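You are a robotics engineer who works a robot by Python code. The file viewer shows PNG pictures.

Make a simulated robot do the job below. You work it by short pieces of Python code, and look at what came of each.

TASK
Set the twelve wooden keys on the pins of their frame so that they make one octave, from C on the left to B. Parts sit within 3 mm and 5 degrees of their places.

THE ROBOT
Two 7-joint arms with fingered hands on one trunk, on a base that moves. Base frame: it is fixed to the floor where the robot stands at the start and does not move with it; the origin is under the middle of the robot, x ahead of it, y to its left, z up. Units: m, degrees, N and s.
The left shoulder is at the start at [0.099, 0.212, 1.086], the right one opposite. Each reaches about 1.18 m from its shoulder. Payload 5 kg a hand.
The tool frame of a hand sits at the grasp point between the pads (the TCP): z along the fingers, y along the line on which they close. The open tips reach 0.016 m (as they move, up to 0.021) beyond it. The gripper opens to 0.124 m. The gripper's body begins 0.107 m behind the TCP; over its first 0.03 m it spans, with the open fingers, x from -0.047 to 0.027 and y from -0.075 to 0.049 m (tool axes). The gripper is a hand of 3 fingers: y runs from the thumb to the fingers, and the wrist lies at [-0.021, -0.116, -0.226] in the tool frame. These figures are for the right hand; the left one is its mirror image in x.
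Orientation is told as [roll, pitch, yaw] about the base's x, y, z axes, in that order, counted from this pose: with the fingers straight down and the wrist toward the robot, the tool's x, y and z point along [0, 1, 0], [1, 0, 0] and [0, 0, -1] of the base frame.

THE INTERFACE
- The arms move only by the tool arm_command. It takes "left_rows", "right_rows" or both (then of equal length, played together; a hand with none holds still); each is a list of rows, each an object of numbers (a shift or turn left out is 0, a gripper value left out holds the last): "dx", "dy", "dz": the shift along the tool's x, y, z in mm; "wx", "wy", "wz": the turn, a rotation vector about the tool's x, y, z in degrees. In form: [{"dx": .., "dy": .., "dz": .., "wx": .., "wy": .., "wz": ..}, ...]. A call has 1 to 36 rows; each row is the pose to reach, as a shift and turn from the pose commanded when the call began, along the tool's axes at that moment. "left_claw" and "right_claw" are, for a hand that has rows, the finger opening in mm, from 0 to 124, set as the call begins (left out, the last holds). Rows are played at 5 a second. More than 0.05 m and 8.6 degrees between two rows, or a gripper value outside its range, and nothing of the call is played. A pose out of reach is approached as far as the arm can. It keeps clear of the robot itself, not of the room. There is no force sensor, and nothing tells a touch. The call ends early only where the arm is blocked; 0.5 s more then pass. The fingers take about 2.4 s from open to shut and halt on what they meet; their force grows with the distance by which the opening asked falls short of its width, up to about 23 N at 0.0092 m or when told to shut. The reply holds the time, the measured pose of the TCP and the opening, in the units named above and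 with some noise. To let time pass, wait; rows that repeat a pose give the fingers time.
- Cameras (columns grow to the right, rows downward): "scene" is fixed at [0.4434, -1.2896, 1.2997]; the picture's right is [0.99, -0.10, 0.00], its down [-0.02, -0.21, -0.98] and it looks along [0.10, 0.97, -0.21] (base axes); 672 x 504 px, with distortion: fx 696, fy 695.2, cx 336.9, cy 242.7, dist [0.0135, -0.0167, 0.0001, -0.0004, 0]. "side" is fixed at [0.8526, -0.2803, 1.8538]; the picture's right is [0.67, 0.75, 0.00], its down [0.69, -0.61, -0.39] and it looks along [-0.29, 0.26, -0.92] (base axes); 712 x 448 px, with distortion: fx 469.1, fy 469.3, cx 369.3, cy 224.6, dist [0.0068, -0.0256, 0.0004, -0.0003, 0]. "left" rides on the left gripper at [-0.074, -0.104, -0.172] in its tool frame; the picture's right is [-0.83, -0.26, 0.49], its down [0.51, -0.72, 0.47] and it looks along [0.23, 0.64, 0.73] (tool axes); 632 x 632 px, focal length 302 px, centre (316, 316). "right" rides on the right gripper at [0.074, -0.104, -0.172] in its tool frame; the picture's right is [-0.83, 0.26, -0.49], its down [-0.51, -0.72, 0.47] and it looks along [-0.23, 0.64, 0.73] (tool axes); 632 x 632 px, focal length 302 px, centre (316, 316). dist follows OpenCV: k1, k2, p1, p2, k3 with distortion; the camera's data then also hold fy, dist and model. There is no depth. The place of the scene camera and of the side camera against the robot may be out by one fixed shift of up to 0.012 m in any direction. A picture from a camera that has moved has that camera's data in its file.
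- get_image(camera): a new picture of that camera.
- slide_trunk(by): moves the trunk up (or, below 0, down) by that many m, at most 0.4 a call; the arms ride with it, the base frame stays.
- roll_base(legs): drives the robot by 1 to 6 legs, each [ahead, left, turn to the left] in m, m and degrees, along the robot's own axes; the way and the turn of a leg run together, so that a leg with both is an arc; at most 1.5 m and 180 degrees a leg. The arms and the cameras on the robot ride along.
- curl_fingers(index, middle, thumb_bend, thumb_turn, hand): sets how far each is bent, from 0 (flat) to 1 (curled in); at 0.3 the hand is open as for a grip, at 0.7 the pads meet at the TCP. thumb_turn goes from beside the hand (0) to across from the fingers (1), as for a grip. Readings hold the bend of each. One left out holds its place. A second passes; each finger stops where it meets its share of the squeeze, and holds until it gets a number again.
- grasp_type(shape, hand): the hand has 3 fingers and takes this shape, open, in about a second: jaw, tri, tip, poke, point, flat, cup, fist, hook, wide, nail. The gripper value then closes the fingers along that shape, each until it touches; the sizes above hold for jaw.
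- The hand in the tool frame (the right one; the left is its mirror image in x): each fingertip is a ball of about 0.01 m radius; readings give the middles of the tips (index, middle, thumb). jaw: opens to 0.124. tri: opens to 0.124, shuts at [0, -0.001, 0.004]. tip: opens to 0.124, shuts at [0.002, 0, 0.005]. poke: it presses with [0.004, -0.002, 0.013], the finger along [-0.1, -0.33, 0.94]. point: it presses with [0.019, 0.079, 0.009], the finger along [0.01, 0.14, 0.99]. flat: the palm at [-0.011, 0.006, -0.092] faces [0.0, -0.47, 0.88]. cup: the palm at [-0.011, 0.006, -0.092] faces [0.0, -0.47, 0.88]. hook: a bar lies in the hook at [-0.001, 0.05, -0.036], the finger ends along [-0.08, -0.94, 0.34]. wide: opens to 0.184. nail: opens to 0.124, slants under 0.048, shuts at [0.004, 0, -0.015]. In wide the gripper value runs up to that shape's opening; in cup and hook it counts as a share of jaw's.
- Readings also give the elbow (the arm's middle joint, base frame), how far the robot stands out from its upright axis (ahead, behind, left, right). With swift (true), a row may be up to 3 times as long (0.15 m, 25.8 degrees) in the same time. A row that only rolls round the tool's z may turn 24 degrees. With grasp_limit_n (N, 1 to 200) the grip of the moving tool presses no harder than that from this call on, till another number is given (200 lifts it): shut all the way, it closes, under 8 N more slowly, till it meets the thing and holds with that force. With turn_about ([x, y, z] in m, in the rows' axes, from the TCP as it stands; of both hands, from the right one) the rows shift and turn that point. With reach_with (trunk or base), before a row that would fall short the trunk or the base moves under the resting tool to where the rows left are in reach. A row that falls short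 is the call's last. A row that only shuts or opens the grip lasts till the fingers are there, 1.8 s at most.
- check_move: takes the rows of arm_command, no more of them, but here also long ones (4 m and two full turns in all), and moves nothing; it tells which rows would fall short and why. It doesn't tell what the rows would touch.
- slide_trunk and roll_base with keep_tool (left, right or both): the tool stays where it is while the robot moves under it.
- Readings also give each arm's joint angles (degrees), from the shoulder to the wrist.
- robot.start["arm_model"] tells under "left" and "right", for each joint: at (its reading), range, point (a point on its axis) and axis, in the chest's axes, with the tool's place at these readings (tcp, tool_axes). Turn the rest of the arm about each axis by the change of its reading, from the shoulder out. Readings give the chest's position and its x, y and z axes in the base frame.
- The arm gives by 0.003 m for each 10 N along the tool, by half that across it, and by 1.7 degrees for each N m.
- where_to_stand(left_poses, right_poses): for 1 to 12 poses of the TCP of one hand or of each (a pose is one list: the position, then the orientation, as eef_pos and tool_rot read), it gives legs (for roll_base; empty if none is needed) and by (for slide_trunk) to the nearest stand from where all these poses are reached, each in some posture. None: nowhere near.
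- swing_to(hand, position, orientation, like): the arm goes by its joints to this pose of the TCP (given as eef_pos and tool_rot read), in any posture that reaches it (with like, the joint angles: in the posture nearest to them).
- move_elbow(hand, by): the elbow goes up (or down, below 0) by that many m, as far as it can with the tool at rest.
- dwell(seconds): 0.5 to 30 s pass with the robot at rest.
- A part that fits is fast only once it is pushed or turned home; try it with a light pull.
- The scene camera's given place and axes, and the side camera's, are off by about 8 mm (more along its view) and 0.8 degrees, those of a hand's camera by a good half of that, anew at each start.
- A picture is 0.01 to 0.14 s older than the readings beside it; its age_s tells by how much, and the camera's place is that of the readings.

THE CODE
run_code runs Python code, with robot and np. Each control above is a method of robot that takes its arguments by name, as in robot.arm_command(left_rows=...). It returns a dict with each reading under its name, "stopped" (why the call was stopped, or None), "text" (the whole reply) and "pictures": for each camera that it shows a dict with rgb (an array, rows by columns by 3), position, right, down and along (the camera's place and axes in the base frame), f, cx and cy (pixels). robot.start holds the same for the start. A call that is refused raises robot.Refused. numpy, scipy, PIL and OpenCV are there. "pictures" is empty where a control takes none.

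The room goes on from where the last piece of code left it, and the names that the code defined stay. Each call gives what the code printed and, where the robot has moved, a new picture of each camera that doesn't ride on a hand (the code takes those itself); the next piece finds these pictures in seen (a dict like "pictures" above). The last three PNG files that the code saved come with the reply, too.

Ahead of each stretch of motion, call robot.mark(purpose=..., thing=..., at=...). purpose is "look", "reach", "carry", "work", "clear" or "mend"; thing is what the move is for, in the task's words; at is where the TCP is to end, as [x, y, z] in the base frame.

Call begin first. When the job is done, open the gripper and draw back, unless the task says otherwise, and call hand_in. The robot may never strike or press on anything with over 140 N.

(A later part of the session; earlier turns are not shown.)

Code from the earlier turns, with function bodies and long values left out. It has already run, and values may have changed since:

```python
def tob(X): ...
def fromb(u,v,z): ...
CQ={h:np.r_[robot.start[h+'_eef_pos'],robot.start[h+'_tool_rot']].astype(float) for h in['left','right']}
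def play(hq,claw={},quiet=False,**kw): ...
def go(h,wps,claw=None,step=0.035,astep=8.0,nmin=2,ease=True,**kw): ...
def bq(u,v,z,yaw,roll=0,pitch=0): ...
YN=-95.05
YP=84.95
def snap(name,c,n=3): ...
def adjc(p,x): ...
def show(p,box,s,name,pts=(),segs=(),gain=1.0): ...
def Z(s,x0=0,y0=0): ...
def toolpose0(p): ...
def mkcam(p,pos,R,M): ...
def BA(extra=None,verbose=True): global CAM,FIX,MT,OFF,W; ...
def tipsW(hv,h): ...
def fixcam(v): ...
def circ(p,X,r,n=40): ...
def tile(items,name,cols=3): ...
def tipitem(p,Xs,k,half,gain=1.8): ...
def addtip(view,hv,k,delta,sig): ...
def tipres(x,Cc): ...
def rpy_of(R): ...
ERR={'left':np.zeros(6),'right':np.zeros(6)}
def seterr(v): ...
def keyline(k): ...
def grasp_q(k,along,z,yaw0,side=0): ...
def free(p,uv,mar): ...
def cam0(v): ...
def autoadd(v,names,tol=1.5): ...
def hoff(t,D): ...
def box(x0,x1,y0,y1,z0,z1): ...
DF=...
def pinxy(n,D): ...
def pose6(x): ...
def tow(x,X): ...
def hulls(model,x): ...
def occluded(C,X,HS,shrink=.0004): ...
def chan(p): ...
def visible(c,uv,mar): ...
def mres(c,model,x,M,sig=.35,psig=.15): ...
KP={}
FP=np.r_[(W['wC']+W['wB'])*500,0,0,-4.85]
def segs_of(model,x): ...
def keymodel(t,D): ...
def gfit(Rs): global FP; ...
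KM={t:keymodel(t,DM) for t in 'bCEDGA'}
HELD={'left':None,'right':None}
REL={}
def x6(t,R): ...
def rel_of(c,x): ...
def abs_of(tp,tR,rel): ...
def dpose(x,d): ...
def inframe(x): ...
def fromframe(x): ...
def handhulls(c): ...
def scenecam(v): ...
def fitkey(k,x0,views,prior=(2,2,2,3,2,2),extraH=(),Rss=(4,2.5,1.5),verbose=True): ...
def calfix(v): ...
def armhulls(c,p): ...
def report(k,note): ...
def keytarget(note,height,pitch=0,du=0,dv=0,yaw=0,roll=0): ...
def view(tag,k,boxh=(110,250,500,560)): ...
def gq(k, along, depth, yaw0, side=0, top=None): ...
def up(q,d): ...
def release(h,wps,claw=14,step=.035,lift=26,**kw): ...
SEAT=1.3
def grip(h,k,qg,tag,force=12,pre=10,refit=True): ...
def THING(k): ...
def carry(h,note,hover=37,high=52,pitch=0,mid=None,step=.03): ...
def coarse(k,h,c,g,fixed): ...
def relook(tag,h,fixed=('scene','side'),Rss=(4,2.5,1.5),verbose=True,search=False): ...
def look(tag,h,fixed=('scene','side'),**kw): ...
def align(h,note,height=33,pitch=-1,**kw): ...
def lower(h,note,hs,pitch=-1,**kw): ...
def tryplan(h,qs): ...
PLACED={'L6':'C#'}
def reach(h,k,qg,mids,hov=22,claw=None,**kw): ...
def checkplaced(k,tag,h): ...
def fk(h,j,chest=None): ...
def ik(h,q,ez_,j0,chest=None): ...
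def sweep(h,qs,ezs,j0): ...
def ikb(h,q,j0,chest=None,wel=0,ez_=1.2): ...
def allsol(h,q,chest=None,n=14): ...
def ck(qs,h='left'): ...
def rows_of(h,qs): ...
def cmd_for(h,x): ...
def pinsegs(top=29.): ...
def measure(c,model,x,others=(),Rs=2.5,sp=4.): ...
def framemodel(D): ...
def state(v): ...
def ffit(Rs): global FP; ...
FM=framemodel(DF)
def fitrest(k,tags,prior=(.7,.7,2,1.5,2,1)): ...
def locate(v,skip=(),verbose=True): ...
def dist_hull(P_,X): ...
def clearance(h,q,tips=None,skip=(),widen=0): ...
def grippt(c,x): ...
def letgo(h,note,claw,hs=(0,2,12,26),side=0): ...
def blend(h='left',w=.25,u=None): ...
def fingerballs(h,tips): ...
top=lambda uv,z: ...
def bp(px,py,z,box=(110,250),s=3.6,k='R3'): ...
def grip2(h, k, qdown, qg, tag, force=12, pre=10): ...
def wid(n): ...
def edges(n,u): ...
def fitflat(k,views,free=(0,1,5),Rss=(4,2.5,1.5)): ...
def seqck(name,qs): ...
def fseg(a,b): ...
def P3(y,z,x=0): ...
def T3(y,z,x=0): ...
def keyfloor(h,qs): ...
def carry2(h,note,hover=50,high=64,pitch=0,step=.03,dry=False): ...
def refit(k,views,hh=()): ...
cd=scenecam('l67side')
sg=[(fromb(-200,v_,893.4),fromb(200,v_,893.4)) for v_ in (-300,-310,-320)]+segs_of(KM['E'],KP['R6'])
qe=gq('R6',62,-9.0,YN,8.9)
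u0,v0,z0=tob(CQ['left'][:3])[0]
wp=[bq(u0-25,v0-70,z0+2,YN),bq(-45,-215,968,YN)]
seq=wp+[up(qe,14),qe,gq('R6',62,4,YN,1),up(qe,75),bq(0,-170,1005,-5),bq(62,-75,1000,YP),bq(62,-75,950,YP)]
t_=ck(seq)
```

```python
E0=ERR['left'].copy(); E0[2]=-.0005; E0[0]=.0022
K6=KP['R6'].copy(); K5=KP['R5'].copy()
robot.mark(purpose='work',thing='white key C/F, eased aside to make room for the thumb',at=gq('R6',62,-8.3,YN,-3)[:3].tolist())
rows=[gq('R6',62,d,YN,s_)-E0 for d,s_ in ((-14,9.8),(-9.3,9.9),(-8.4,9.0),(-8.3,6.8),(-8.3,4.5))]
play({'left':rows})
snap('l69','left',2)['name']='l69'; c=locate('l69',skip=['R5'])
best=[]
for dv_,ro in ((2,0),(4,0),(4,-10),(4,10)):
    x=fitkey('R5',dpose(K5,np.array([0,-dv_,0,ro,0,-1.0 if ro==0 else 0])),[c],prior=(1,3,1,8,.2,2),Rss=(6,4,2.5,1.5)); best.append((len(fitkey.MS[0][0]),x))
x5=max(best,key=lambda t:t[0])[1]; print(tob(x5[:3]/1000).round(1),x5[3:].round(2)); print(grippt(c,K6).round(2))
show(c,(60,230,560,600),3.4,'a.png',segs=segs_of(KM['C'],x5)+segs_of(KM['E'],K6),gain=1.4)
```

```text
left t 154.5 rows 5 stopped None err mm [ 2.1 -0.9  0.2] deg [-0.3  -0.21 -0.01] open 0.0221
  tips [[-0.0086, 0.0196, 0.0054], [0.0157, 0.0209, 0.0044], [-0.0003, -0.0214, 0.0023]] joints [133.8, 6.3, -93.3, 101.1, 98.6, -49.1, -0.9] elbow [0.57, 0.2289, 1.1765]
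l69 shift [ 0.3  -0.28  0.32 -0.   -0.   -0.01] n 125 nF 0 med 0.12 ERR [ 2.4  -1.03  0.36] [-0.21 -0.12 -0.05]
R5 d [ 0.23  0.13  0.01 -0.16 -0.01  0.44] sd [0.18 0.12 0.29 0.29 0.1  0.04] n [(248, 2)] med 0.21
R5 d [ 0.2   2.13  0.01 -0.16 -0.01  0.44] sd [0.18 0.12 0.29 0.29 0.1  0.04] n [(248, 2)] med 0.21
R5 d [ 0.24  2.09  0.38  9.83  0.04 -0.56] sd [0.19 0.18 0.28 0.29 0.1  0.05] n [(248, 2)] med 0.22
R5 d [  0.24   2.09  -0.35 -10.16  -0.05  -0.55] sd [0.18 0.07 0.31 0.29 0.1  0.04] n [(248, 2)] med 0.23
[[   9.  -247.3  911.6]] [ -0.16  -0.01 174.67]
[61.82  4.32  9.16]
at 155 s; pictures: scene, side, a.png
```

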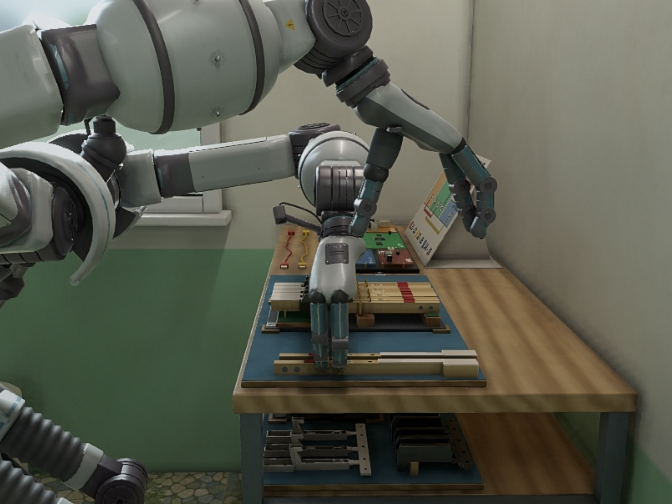

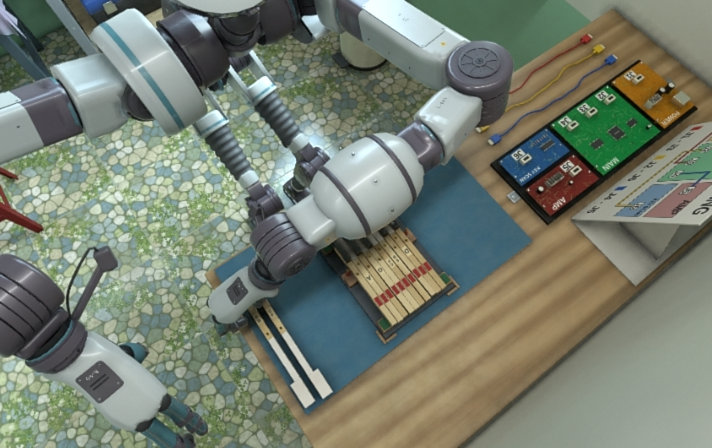

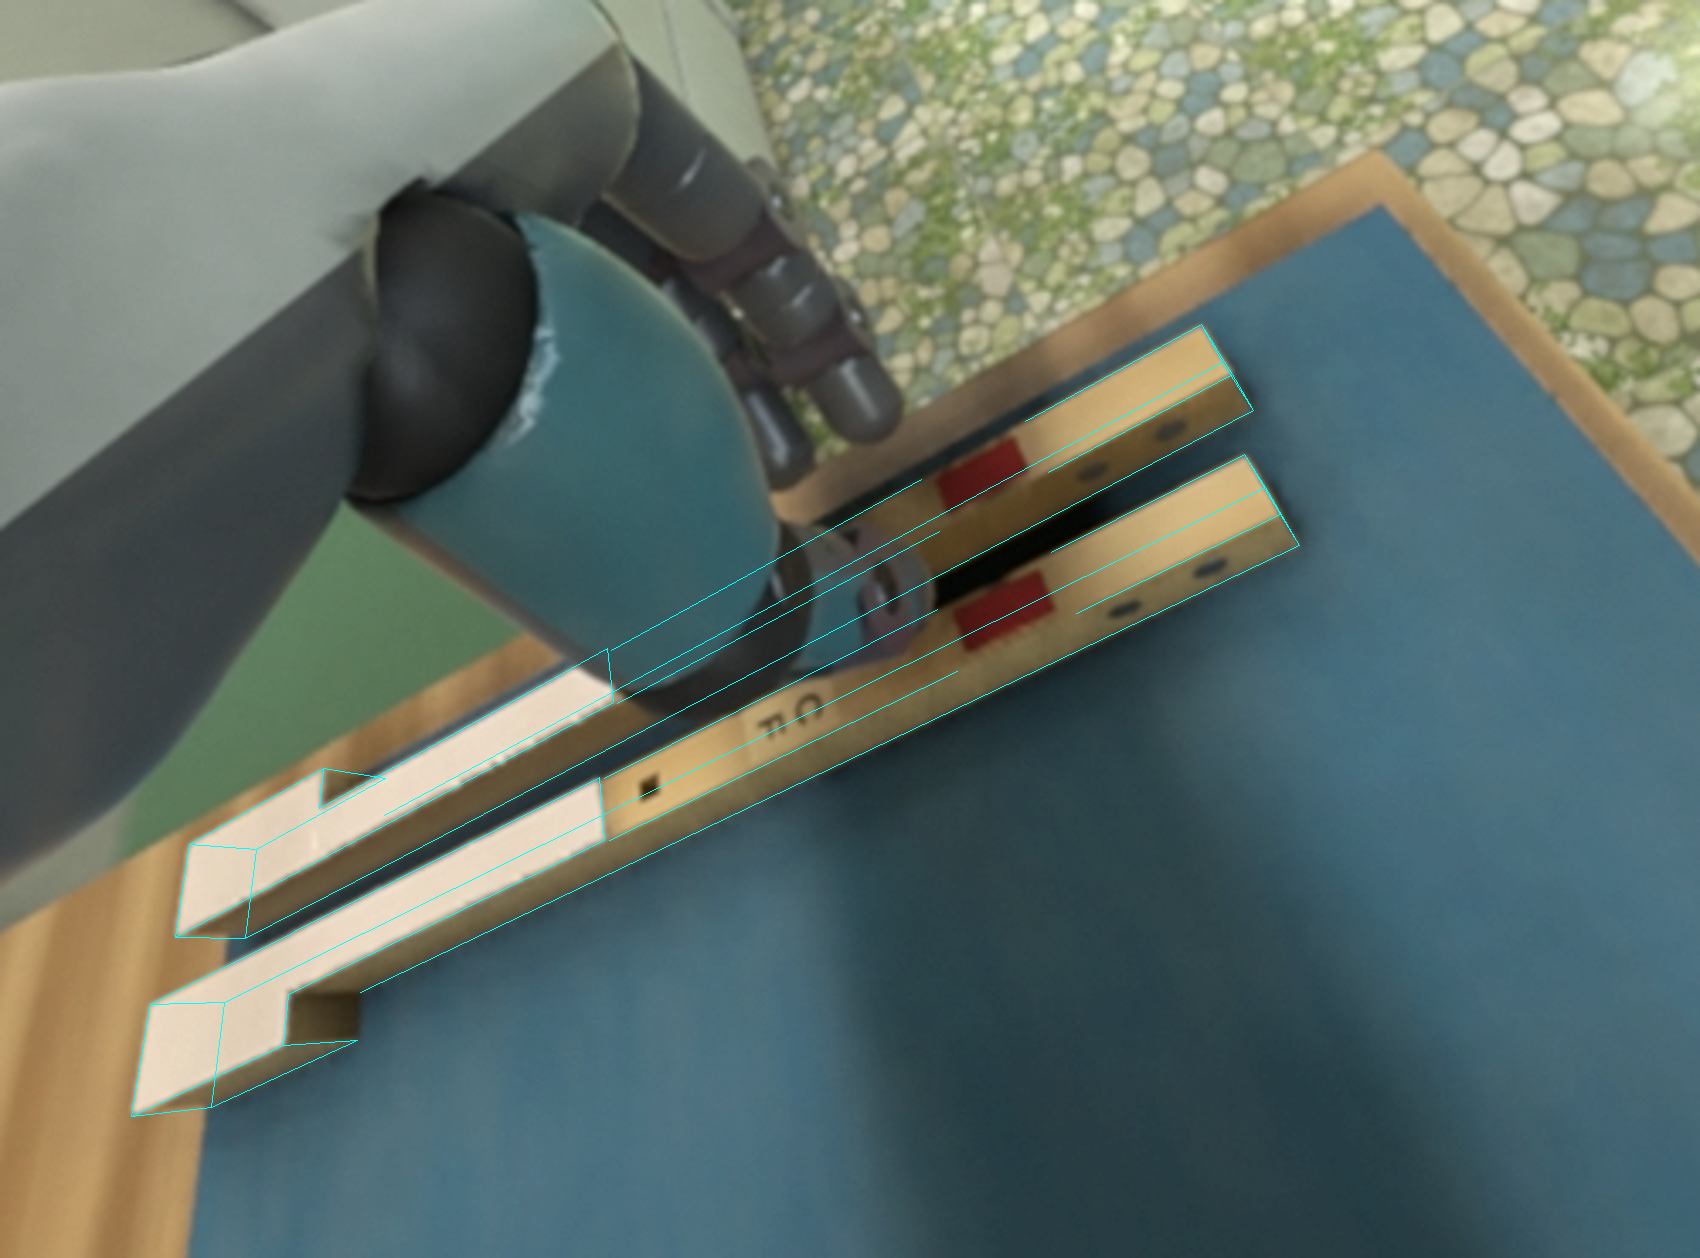

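```python
rows=[gq('R6',62,d,YN,s_)-E0 for d,s_ in ((-8.3,1.5),(-8.3,-2.5),(-8.3,-5.7))]
play({'left':rows},quiet=True)
snap('l70','left',2)['name']='l70'; c=locate('l70',skip=['R5'])
best=[]
for f_ in (3,4,4.9):
    x=fitkey('R5',dpose(K5,np.array([0,-1.87*f_,0,0,0,-.56*f_])),[c],prior=(1,3,1,8,.2,2),Rss=(6,4,2.5,1.5)); best.append((len(fitkey.MS[0][0]),x))
KP['R5']=max(best,key=lambda t:t[0])[1]; print(tob(KP['R5'][:3]/1000).round(1),KP['R5'][3:].round(2)); print(grippt(c,K6).round(2))
show(c,(60,230,560,600),3.4,'a.png',segs=segs_of(KM['C'],KP['R5'])+segs_of(KM['E'],K6),gain=1.4)
for d,s_ in ((-6,0),(-3,2),(0,3),(3.9,3.5),(3.9,4)): print(d,s_,clearance('left',gq('R6',62,d,YN,s_)))
```

```text
left t 155.4 rows 3 stopped None err mm [ 1.2 -1.   2. ] deg [-0.3  -0.21 -0.01] open 0.0214
l70 shift [ 0.99  0.51 -0.17  0.    0.    0.01] n 96 nF 0 med 0.15 ERR [ 2.27 -1.05  0.96] [-0.24 -0.12 -0.11]
R5 d [ 0.45 -3.68  0.06 -0.07 -0.   -1.53] sd [0.19 0.14 0.35 0.29 0.11 0.04] n [(241, 2)] med 0.21
R5 d [ 0.42 -1.81  0.06 -0.07 -0.   -0.97] sd [0.19 0.14 0.35 0.29 0.11 0.04] n [(241, 2)] med 0.21
R5 d [ 0.36 -0.13  0.07 -0.07 -0.   -0.47] sd [0.19 0.14 0.35 0.29 0.11 0.04] n [(241, 2)] med 0.21
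[[   8.9 -239.9  911.6]] [ -0.07  -0.   172.01]
[61.95 -5.85  9.76]
-6 0 {('index', 'R6'): np.float64(5.1), ('thumb', 'R5'): np.float64(1.2), ('thumb', 'R6'): np.float64(5.3)}
-3 2 {('thumb', 'R5'): np.float64(3.0), ('thumb', 'R6'): np.float64(2.4)}
0 3 {('thumb', 'R5'): np.float64(2.9), ('thumb', 'R6'): np.float64(0.9)}
3.9 3.5 {('thumb', 'R5'): np.float64(2.1), ('thumb', 'R6'): np.float64(0.4)}
3.9 4 {('thumb', 'R5'): np.float64(2.5), ('thumb', 'R6'): np.float64(-0.1)}
at 155 s; pictures: scene, side, a.png
```

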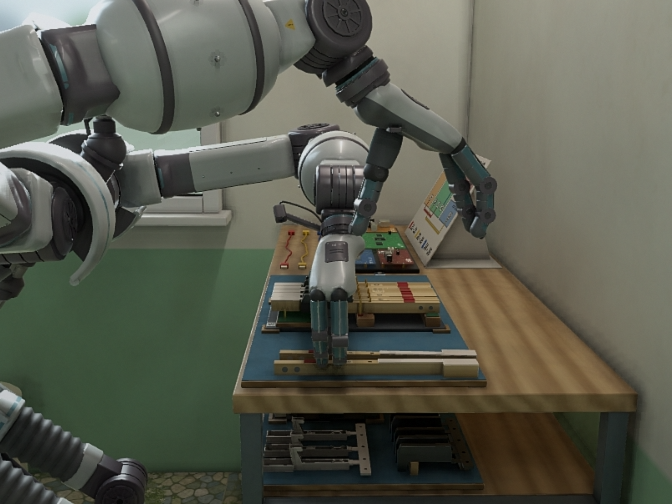

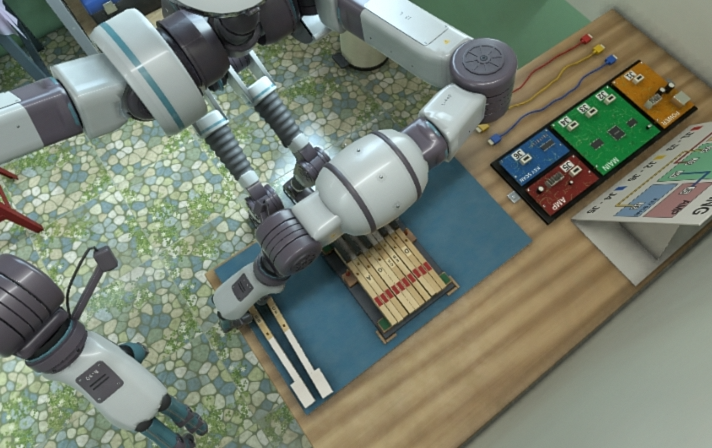

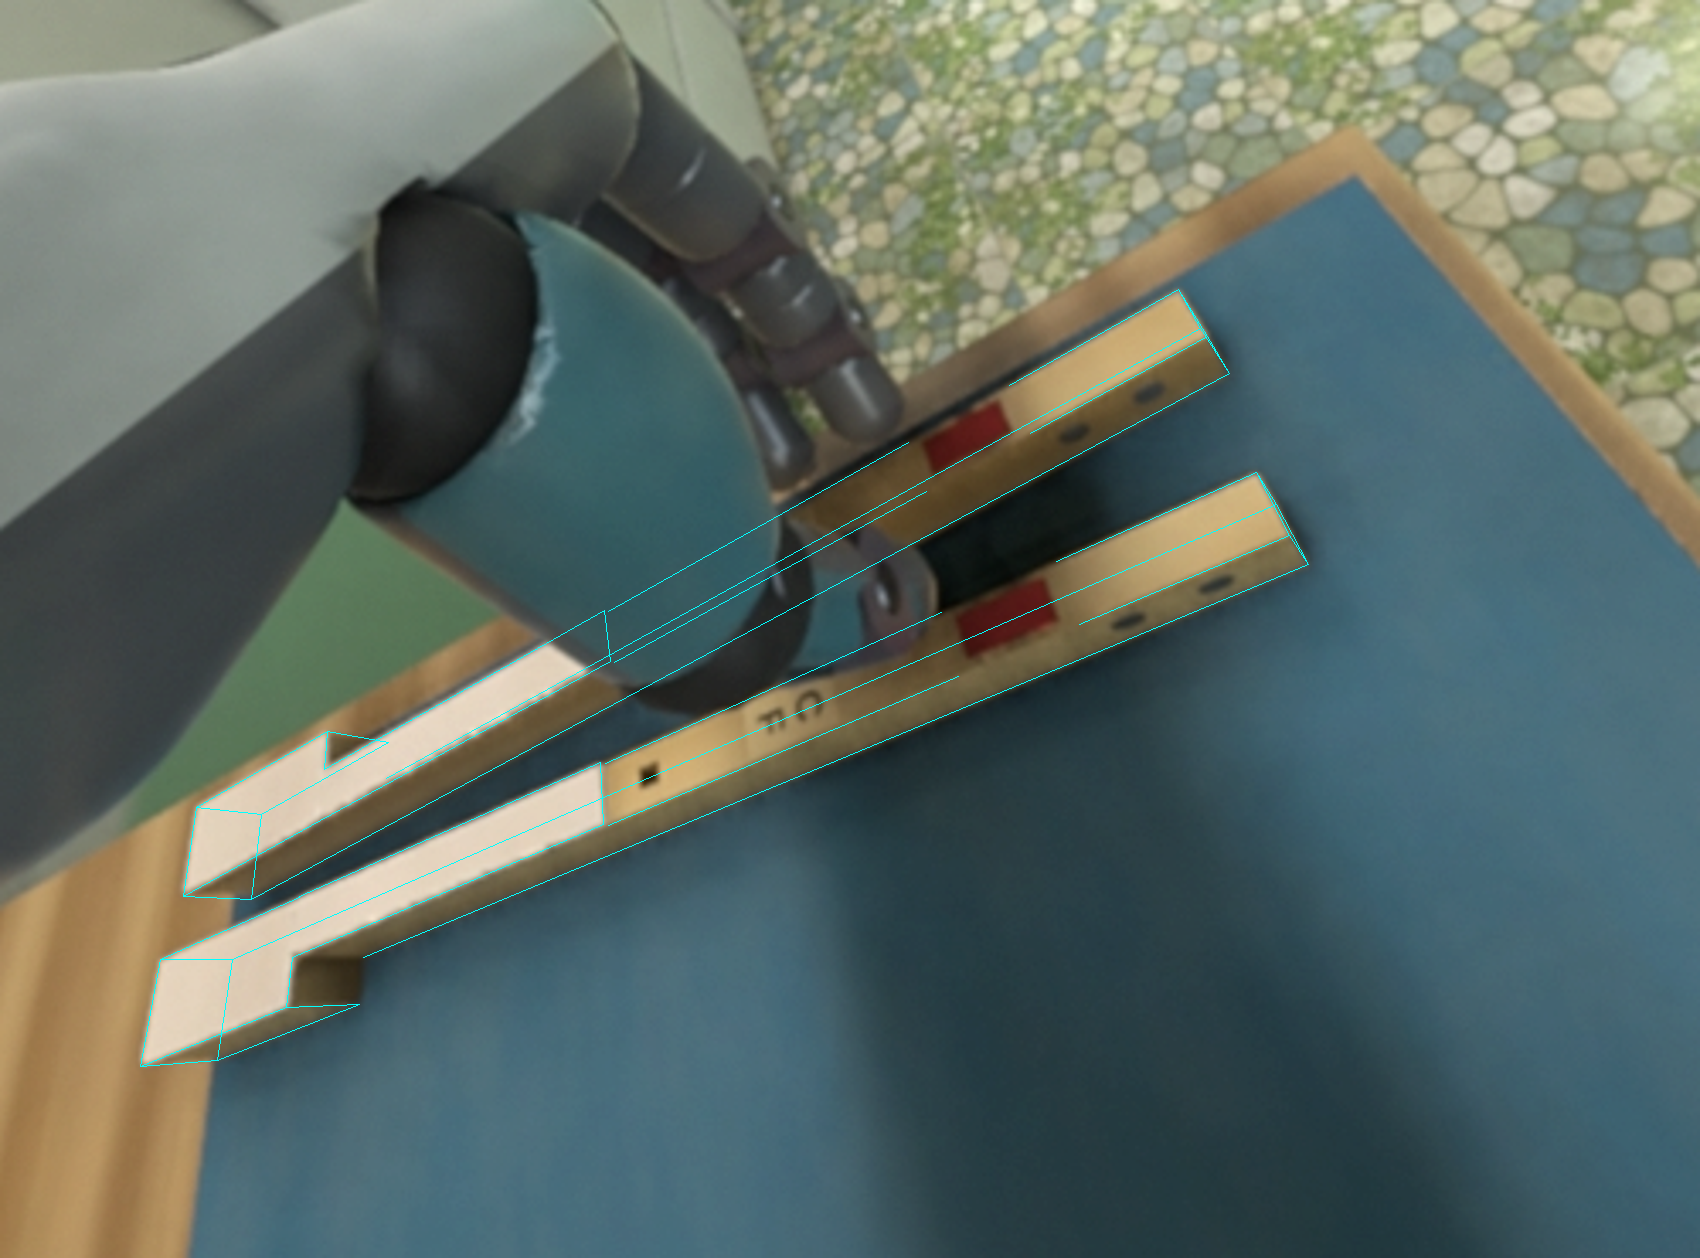

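```python
E0=ERR['left'].copy(); E0[2]=.0005; E0[1]=-.0007
robot.mark(purpose='reach',thing=THING('R6'),at=gq('R6',62,4,YN,1)[:3].tolist())
play({'left':[gq('R6',62,d,YN,s_)-E0 for d,s_ in ((-6.5,-.5),(-2.5,2),(1.8,2.6),(4.0,2.6))]},quiet=True)
q0=CQ['left'].copy(); q1=gq('R6',62,4.0,YN,.7)-E0
r=play({'left':[q0,(q0+q1)/2,q1]},{'left':0},grasp_limit_n=16)
snap('l71','left',2)['name']='l71'; c=locate('l71',skip=['R6'])
KP['R6']=fitkey('R6',KP['R6'],[c],prior=(1,1.5,.15,2,.1,2)); HELD['left']='R6'; REL['left']=rel_of(c,KP['R6']); gp=grippt(c,KP['R6']); print(gp.round(2))
show(c,(60,230,560,600),3.4,'a.png',segs=segs_of(KM['C'],KP['R5'])+segs_of(KM['E'],KP['R6']),gain=1.4)
ERR['left']=np.array([.001,-.0007,.001,0,-.1,0])
qs=carry2('left','B',hover=52,high=66,pitch=1,dry=True)
print(ck(qs)); print(np.c_[tob(qs[:,:3]),qs[:,5]].round(0)[:8])
```

```text
left t 156.7 rows 4 stopped None err mm [ 3.4 -0.4 -0.5] deg [ 0.16 -0.12  0.33] open 0.0223
left t 158.3 rows 3 stopped None err mm [ 3.  -0.1  0.1] deg [ 0.16 -0.22  0.33] open 0.0056
  tips [[-0.0084, 0.0102, 0.0054], [0.0162, 0.0112, 0.0051], [0.0, -0.0177, 0.0035]] joints [135.5, 6.8, -95.7, 102.2, 98.5, -46.6, 0.1] elbow [0.5685, 0.2298, 1.1825]
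l71 shift [0.09 0.62 0.31 0.   0.   0.14] n 181 nF 0 med 0.13 ERR [2.85 0.28 0.82] [ 0.15 -0.18  0.43]
R6 d [ 0.13  1.07  0.06 -0.99  0.09 -1.02] sd [0.14 0.18 0.19 1.   0.15 0.11] n [(84, 0)] med 0.61
[61.36 -0.23 -3.66]
27 lowest point over the keyboard 50.0
[99. 99. 99. 99. 99. 99. 99. 99. 99. 99. 99. 99. 99. 99. 99. 99. 99. 63. 63. 63. 63. 63. 63. 63. 64. 64. 64. 64. 64. 64. 64. 65. 65. 65. 65. 65. 65. 65. 65.
 65. 65. 65. 65. 65. 65. 65. 65. 65. 65. 64. 60. 57. 53. 50.]
every row is in reach
[[ -61. -275.  916.  -95.]
 [ -61. -275.  927.  -95.]
 [ -61. -274.  952.  -94.]
 [ -58. -270.  981.  -93.]
 [ -51. -259.  996.  -87.]
 [ -45. -249.  997.  -79.]
 [ -40. -241.  998.  -70.]
 [ -36. -233.  999.  -62.]]
at 158 s; pictures: scene, side, a.png
```

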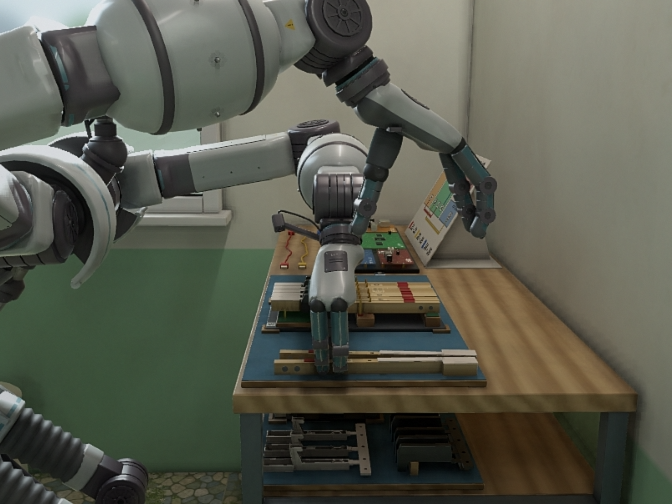

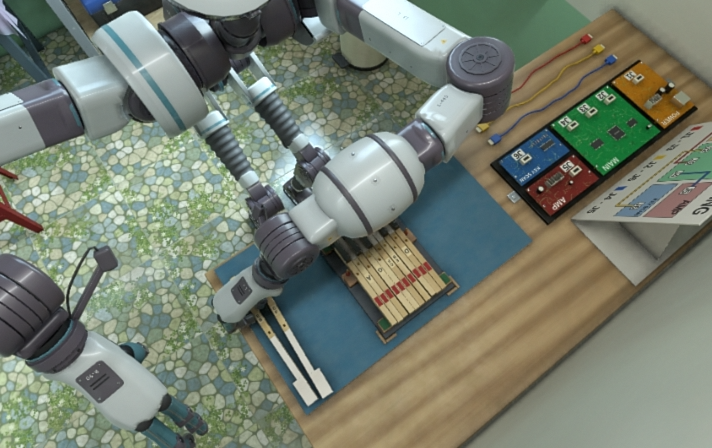

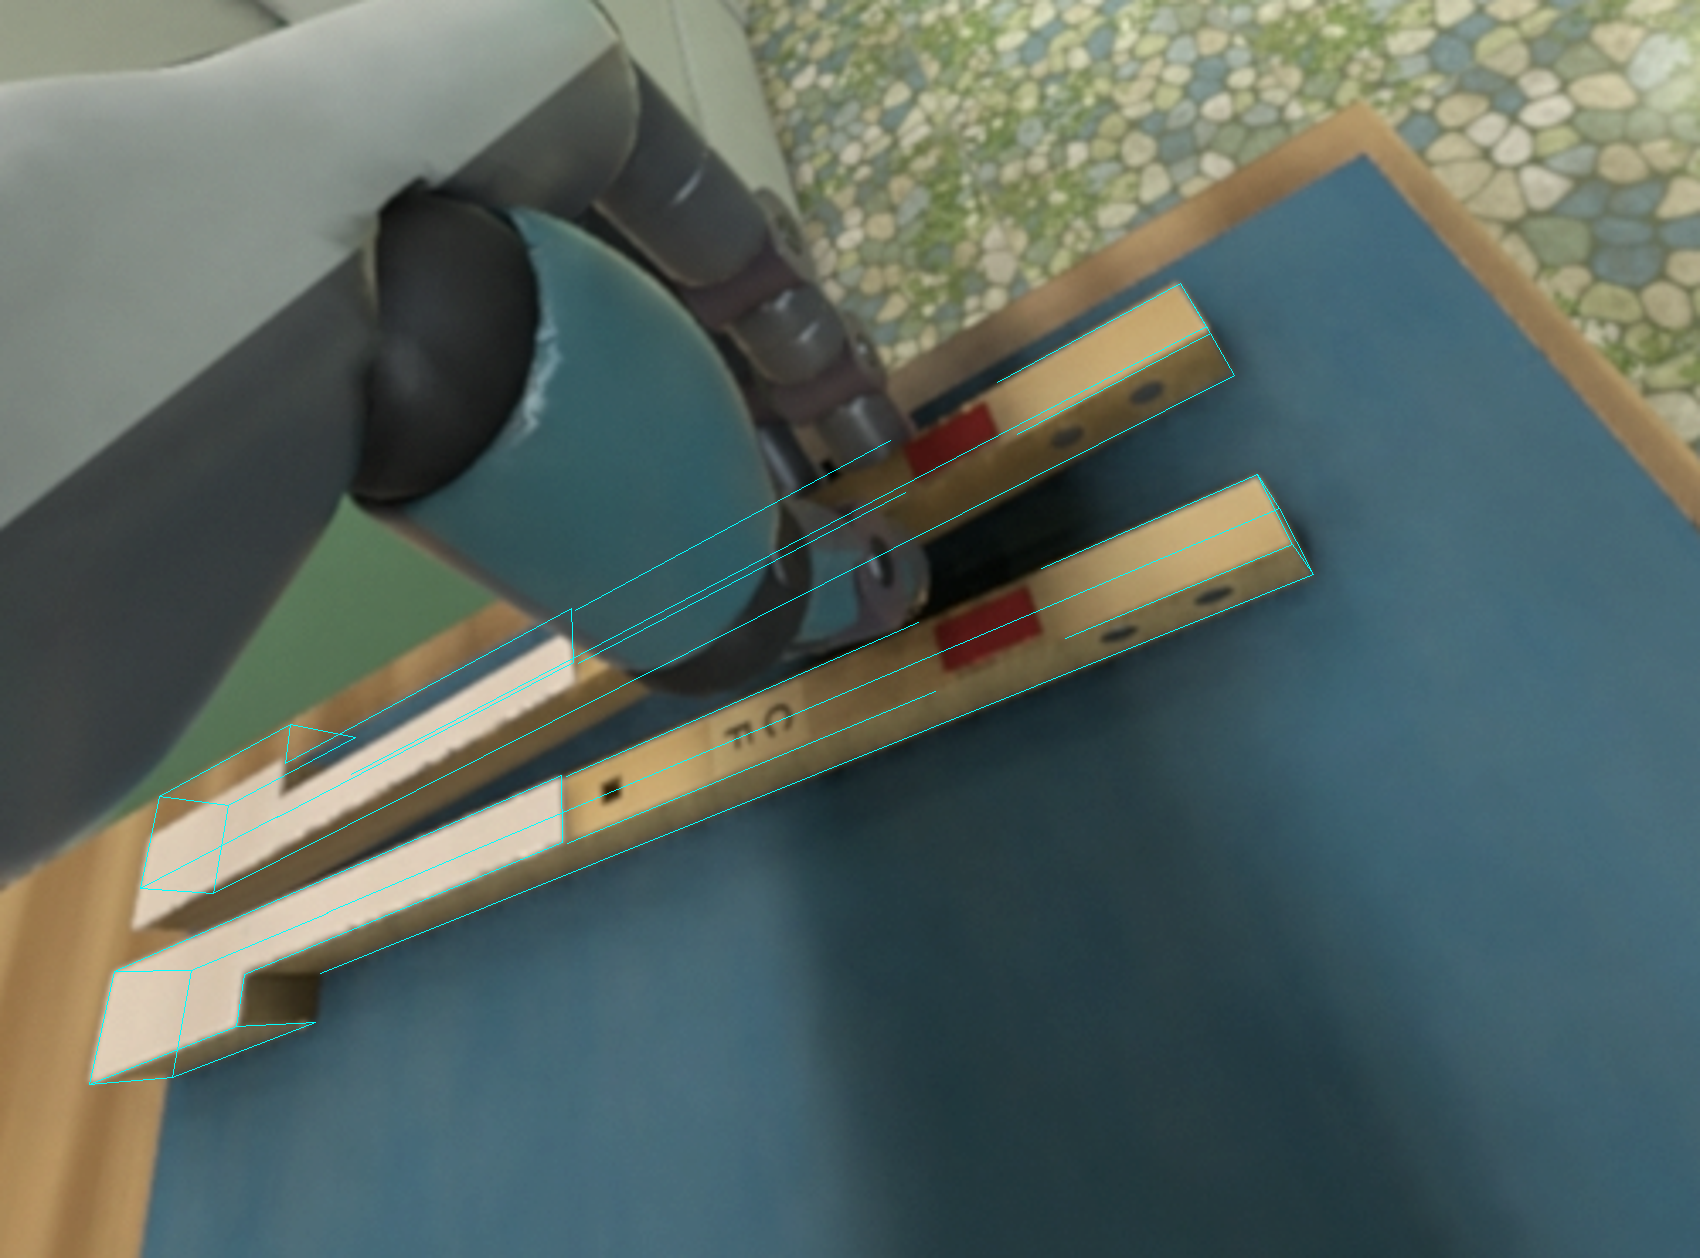

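```python
best=[]
for dv_,yw in ((-3,1),(-4,1.5),(-5,2),(-4.5,2.5)):
    x=fitkey('R6',dpose(K6,np.array([0,dv_,0,0,0,yw])),[c],prior=(1,3,.15,3,.1,2),Rss=(6,4,2.5,1.5)); best.append((len(fitkey.MS[0][0]),x))
KP['R6']=max(best,key=lambda t:t[0])[1]; REL['left']=rel_of(c,KP['R6']); print(grippt(c,KP['R6']).round(2),KP['R6'].round(2))
show(c,(60,230,560,600),3.4,'a.png',segs=segs_of(KM['C'],KP['R5'])+segs_of(KM['E'],KP['R6']),gain=1.4)
```

```text
R6 d [ 0.02 -0.28  0.09 -1.55  0.16  0.09] sd [0.11 0.15 0.24 0.37 0.12 0.08] n [(163, 0)] med 0.18
R6 d [ 0.04  0.72  0.09 -1.55  0.17 -0.41] sd [0.11 0.15 0.24 0.37 0.12 0.08] n [(163, 0)] med 0.18
R6 d [ 0.09  1.72  0.09 -1.54  0.18 -0.91] sd [0.11 0.15 0.23 0.37 0.12 0.08] n [(163, 0)] med 0.18
R6 d [ 0.08  1.22  0.09 -1.54  0.19 -1.41] sd [0.11 0.14 0.23 0.37 0.12 0.08] n [(163, 0)] med 0.18
[61.5   1.9  -3.55] [ 603.11 -324.09  911.67   -1.55    0.16  176.25]
at 158 s; pictures: a.png
```

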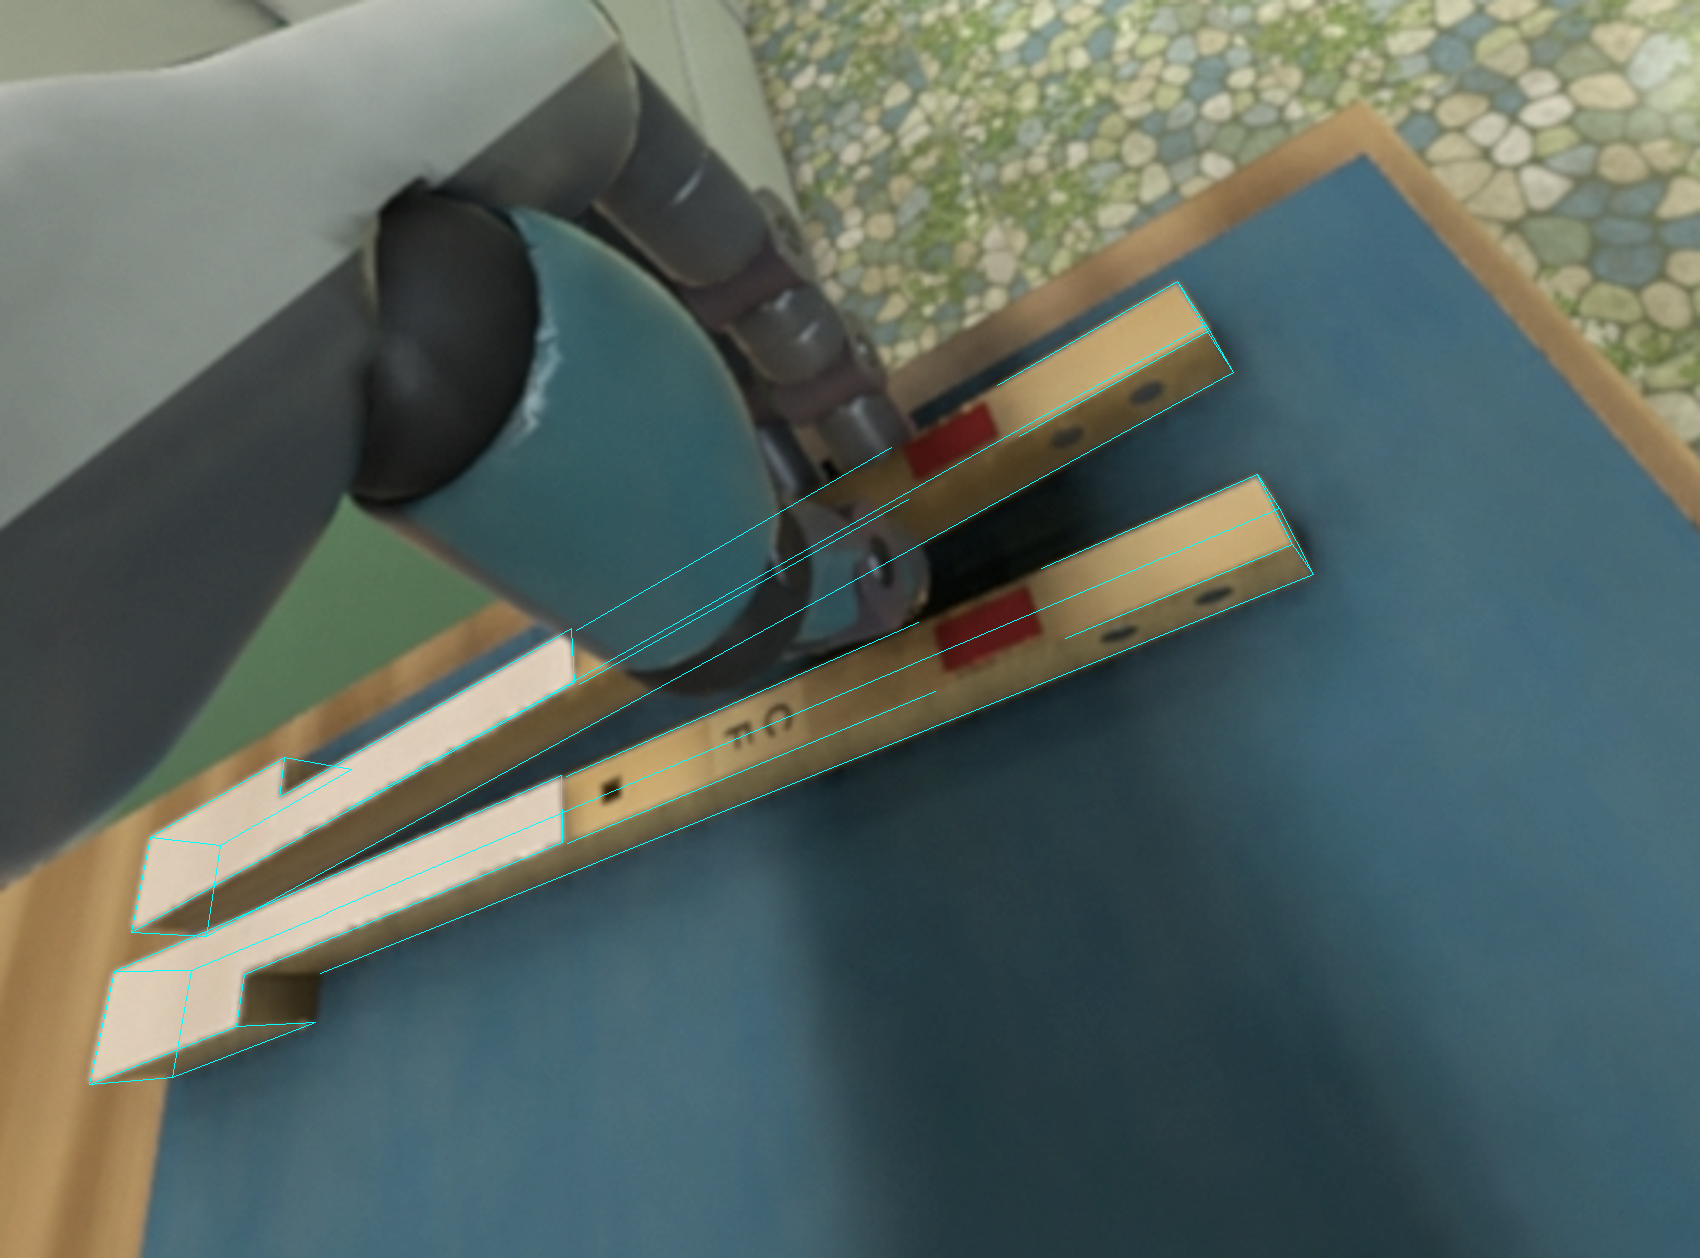

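```python
r=carry2('left','B',hover=52,high=66,pitch=1)
if isinstance(r,dict):
    look('l72','left',search=True); report('R6','B'); view('l72','R6',(60,250,560,600))
    x=fitflat('R5',[scenecam('l72scene'),scenecam('l72side')])
```

```text
27 lowest point over the keyboard 50.0
left t 164.2 rows 27 stopped None err mm [ 2.4 -1.   3.9] deg [0.06 0.2  0.35] open 0.0044
  tips [[-0.008, 0.0098, 0.0058], [0.0162, 0.0112, 0.0051], [0.0019, -0.017, 0.0042]] joints [150.9, -1.4, -107.6, 84.2, 107.8, -113.3, 161.6] elbow [0.5296, 0.1672, 1.3021]
  coarse [[36.9, -3.0, 0.5, -2.0], [36.6, 0.0, 0.0, -2.5]]
l72 shift [-0.44  1.91 -1.44  0.01 -0.    0.01] n 161 nF 31 med 0.2 ERR [0.87 0.81 1.09] [0.06 0.17 0.27]
R6 d [-0.09  0.26 -0.38  1.63 -0.03  0.02] sd [0.13 0.11 0.14 0.4  0.07 0.05] n [(165, 0), (96, 0), (16, 0)] med 0.55
  moved in hand [-0.    2.23  0.37 -1.15  0.23 -2.44]  hand-only [  0.16 -72.36  71.08  -3.09   1.31  -2.2 ]
  key in frame [  0.07 -72.13  70.68  -1.46   1.28  -2.18]
  B: hole bottom off [-0.35  2.99 52.55] front off [-0.04  8.02 55.38] rear off [-0.49 -2.33 49.42] rpy [-1.46  1.28 -2.18]
R5 flat d [-0.17 -0.39 -0.07] n [135, 55] med 0.29
at 164 s; pictures: scene, side, a.png, b.png
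```

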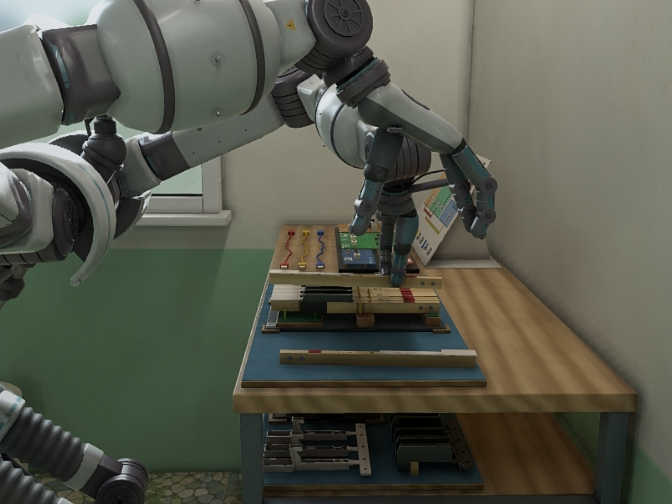

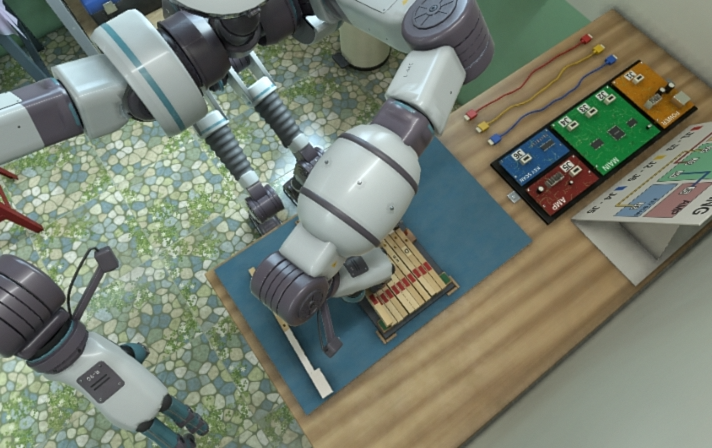

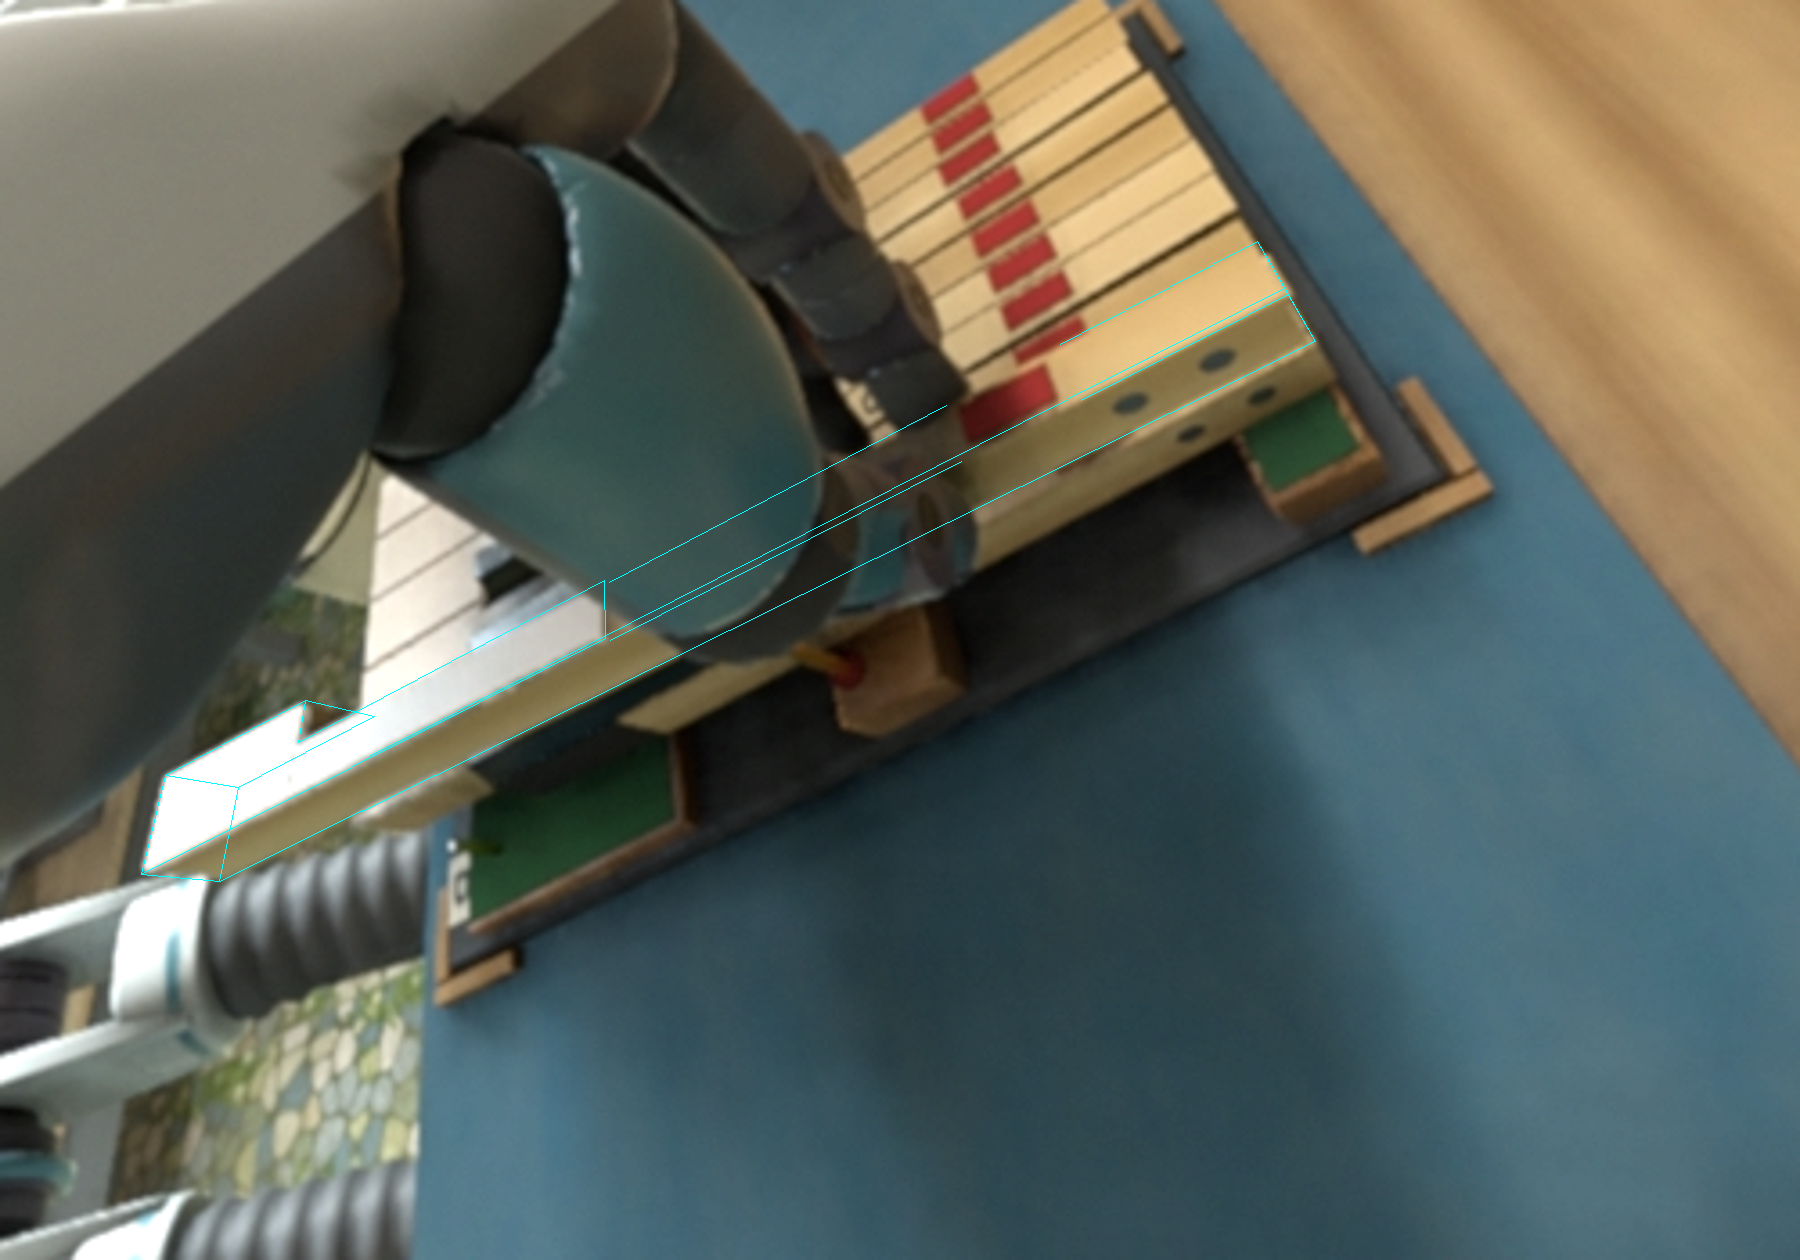

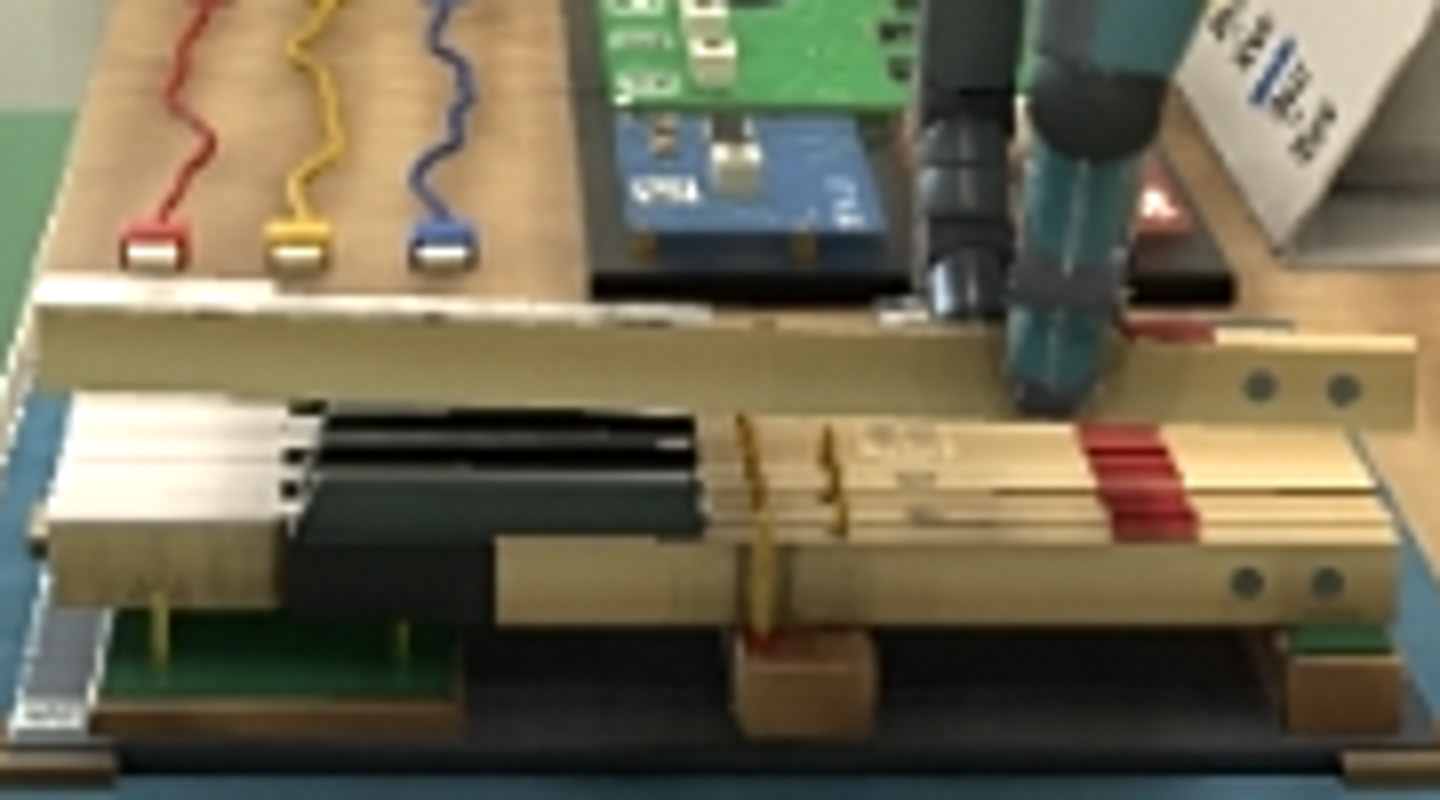

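```python
def setk(k,du,dv,yaw): b,f=pinxy(PLACED[k],DF); KP[k]=fromframe(np.r_[b[0]+du,b[1]+dv,19.7,0,0,yaw])
setk('R1',.7,-.6,-.4); setk('R3',-.7,-.3,-.35); setk('L2',-.55,-.55,-.5); setk('L1',.4,0,0)
relook('l72','left'); report('R6','B')
ERR['left'][1]=ERR['left'][1]*.5-.0002
robot.mark(purpose='carry',thing=THING('R6'),at=cmd_for('left',keytarget('B',12,-3.5))[:3].tolist())
lower('left','B',(47,41,36,33.3),pitch=(.5,-.2,-.5,-.5),du=.2,dv=-.1)
look('l73','left'); report('R6','B')
c=CAM['l73']
sg=segs_of(FM,FP)+segs_of(KM['b'],KP['R3'])+segs_of(KM['E'],KP['R6'])
for n in ('B',):
    b,f=pinxy(n,DF); sg+=[tuple(tow(FP,[[b[0],b[1],0],[b[0],b[1],28.6]])),tuple(tow(FP,[[f[0],f[1],-9],[f[0],f[1],8]]))]
show(c,(80,300,490,540),4.2,'a.png',segs=sg,gain=1.6)
show(scenecam('l73scene'),(265,255,445,335),8,'b.png',gain=1.6,segs=segs_of(KM['E'],KP['R6']))
```

```text
l72 shift [-0.41  1.96 -1.35 -0.   -0.01  0.02] n 152 nF 31 med 0.21 ERR [0.9  0.86 1.18] [0.05 0.18 0.28]
R6 d [-0.1   0.1  -0.16  1.42 -0.12 -0.05] sd [0.14 0.11 0.14 0.4  0.07 0.05] n [(165, 0), (96, 0), (16, 0)] med 0.53
  moved in hand [-0.01  0.07 -0.1   0.1   0.02  0.02]  hand-only [  0.19 -72.11  70.83  -2.79   1.42  -2.11]
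  key in frame [  0.09 -72.02  70.67  -1.37   1.3   -2.16]
  B: hole bottom off [-0.34  3.13 52.53] front off [-0.02  8.12 55.41] rear off [-0.47 -2.14 49.36] rpy [-1.37  1.3  -2.16]
left t 165.4 rows 4 stopped None err mm [ 2.5 -0.4 -0.4] deg [-0.1   0.01  0.14] open 0.0044
l73 shift [-0.85  0.7  -0.12 -0.   -0.12  0.01] n 108 nF 31 med 0.21 ERR [ 1.21 -0.41  0.01] [-0.22  0.    0.08]
R6 d [-0.17  0.19 -0.33  0.63 -0.12 -0.07] sd [0.25 0.14 0.18 0.39 0.09 0.07] n [(157, 0), (92, 1), (14, 0)] med 0.56
  moved in hand [-1.05  0.04 -0.43 -0.94 -0.06 -0.03]  hand-only [ -0.29 -76.01  49.7   -1.39  -0.6   -0.05]
  key in frame [ -0.45 -75.83  49.37  -0.76  -0.73  -0.12]
  B: hole bottom off [-0.23 -0.51 31.22] front off [-0.2  -0.23 29.48] rear off [-0.24 -0.81 33.  ] rpy [-0.76 -0.73 -0.12]
at 165 s; pictures: scene, side, a.png, b.png
```

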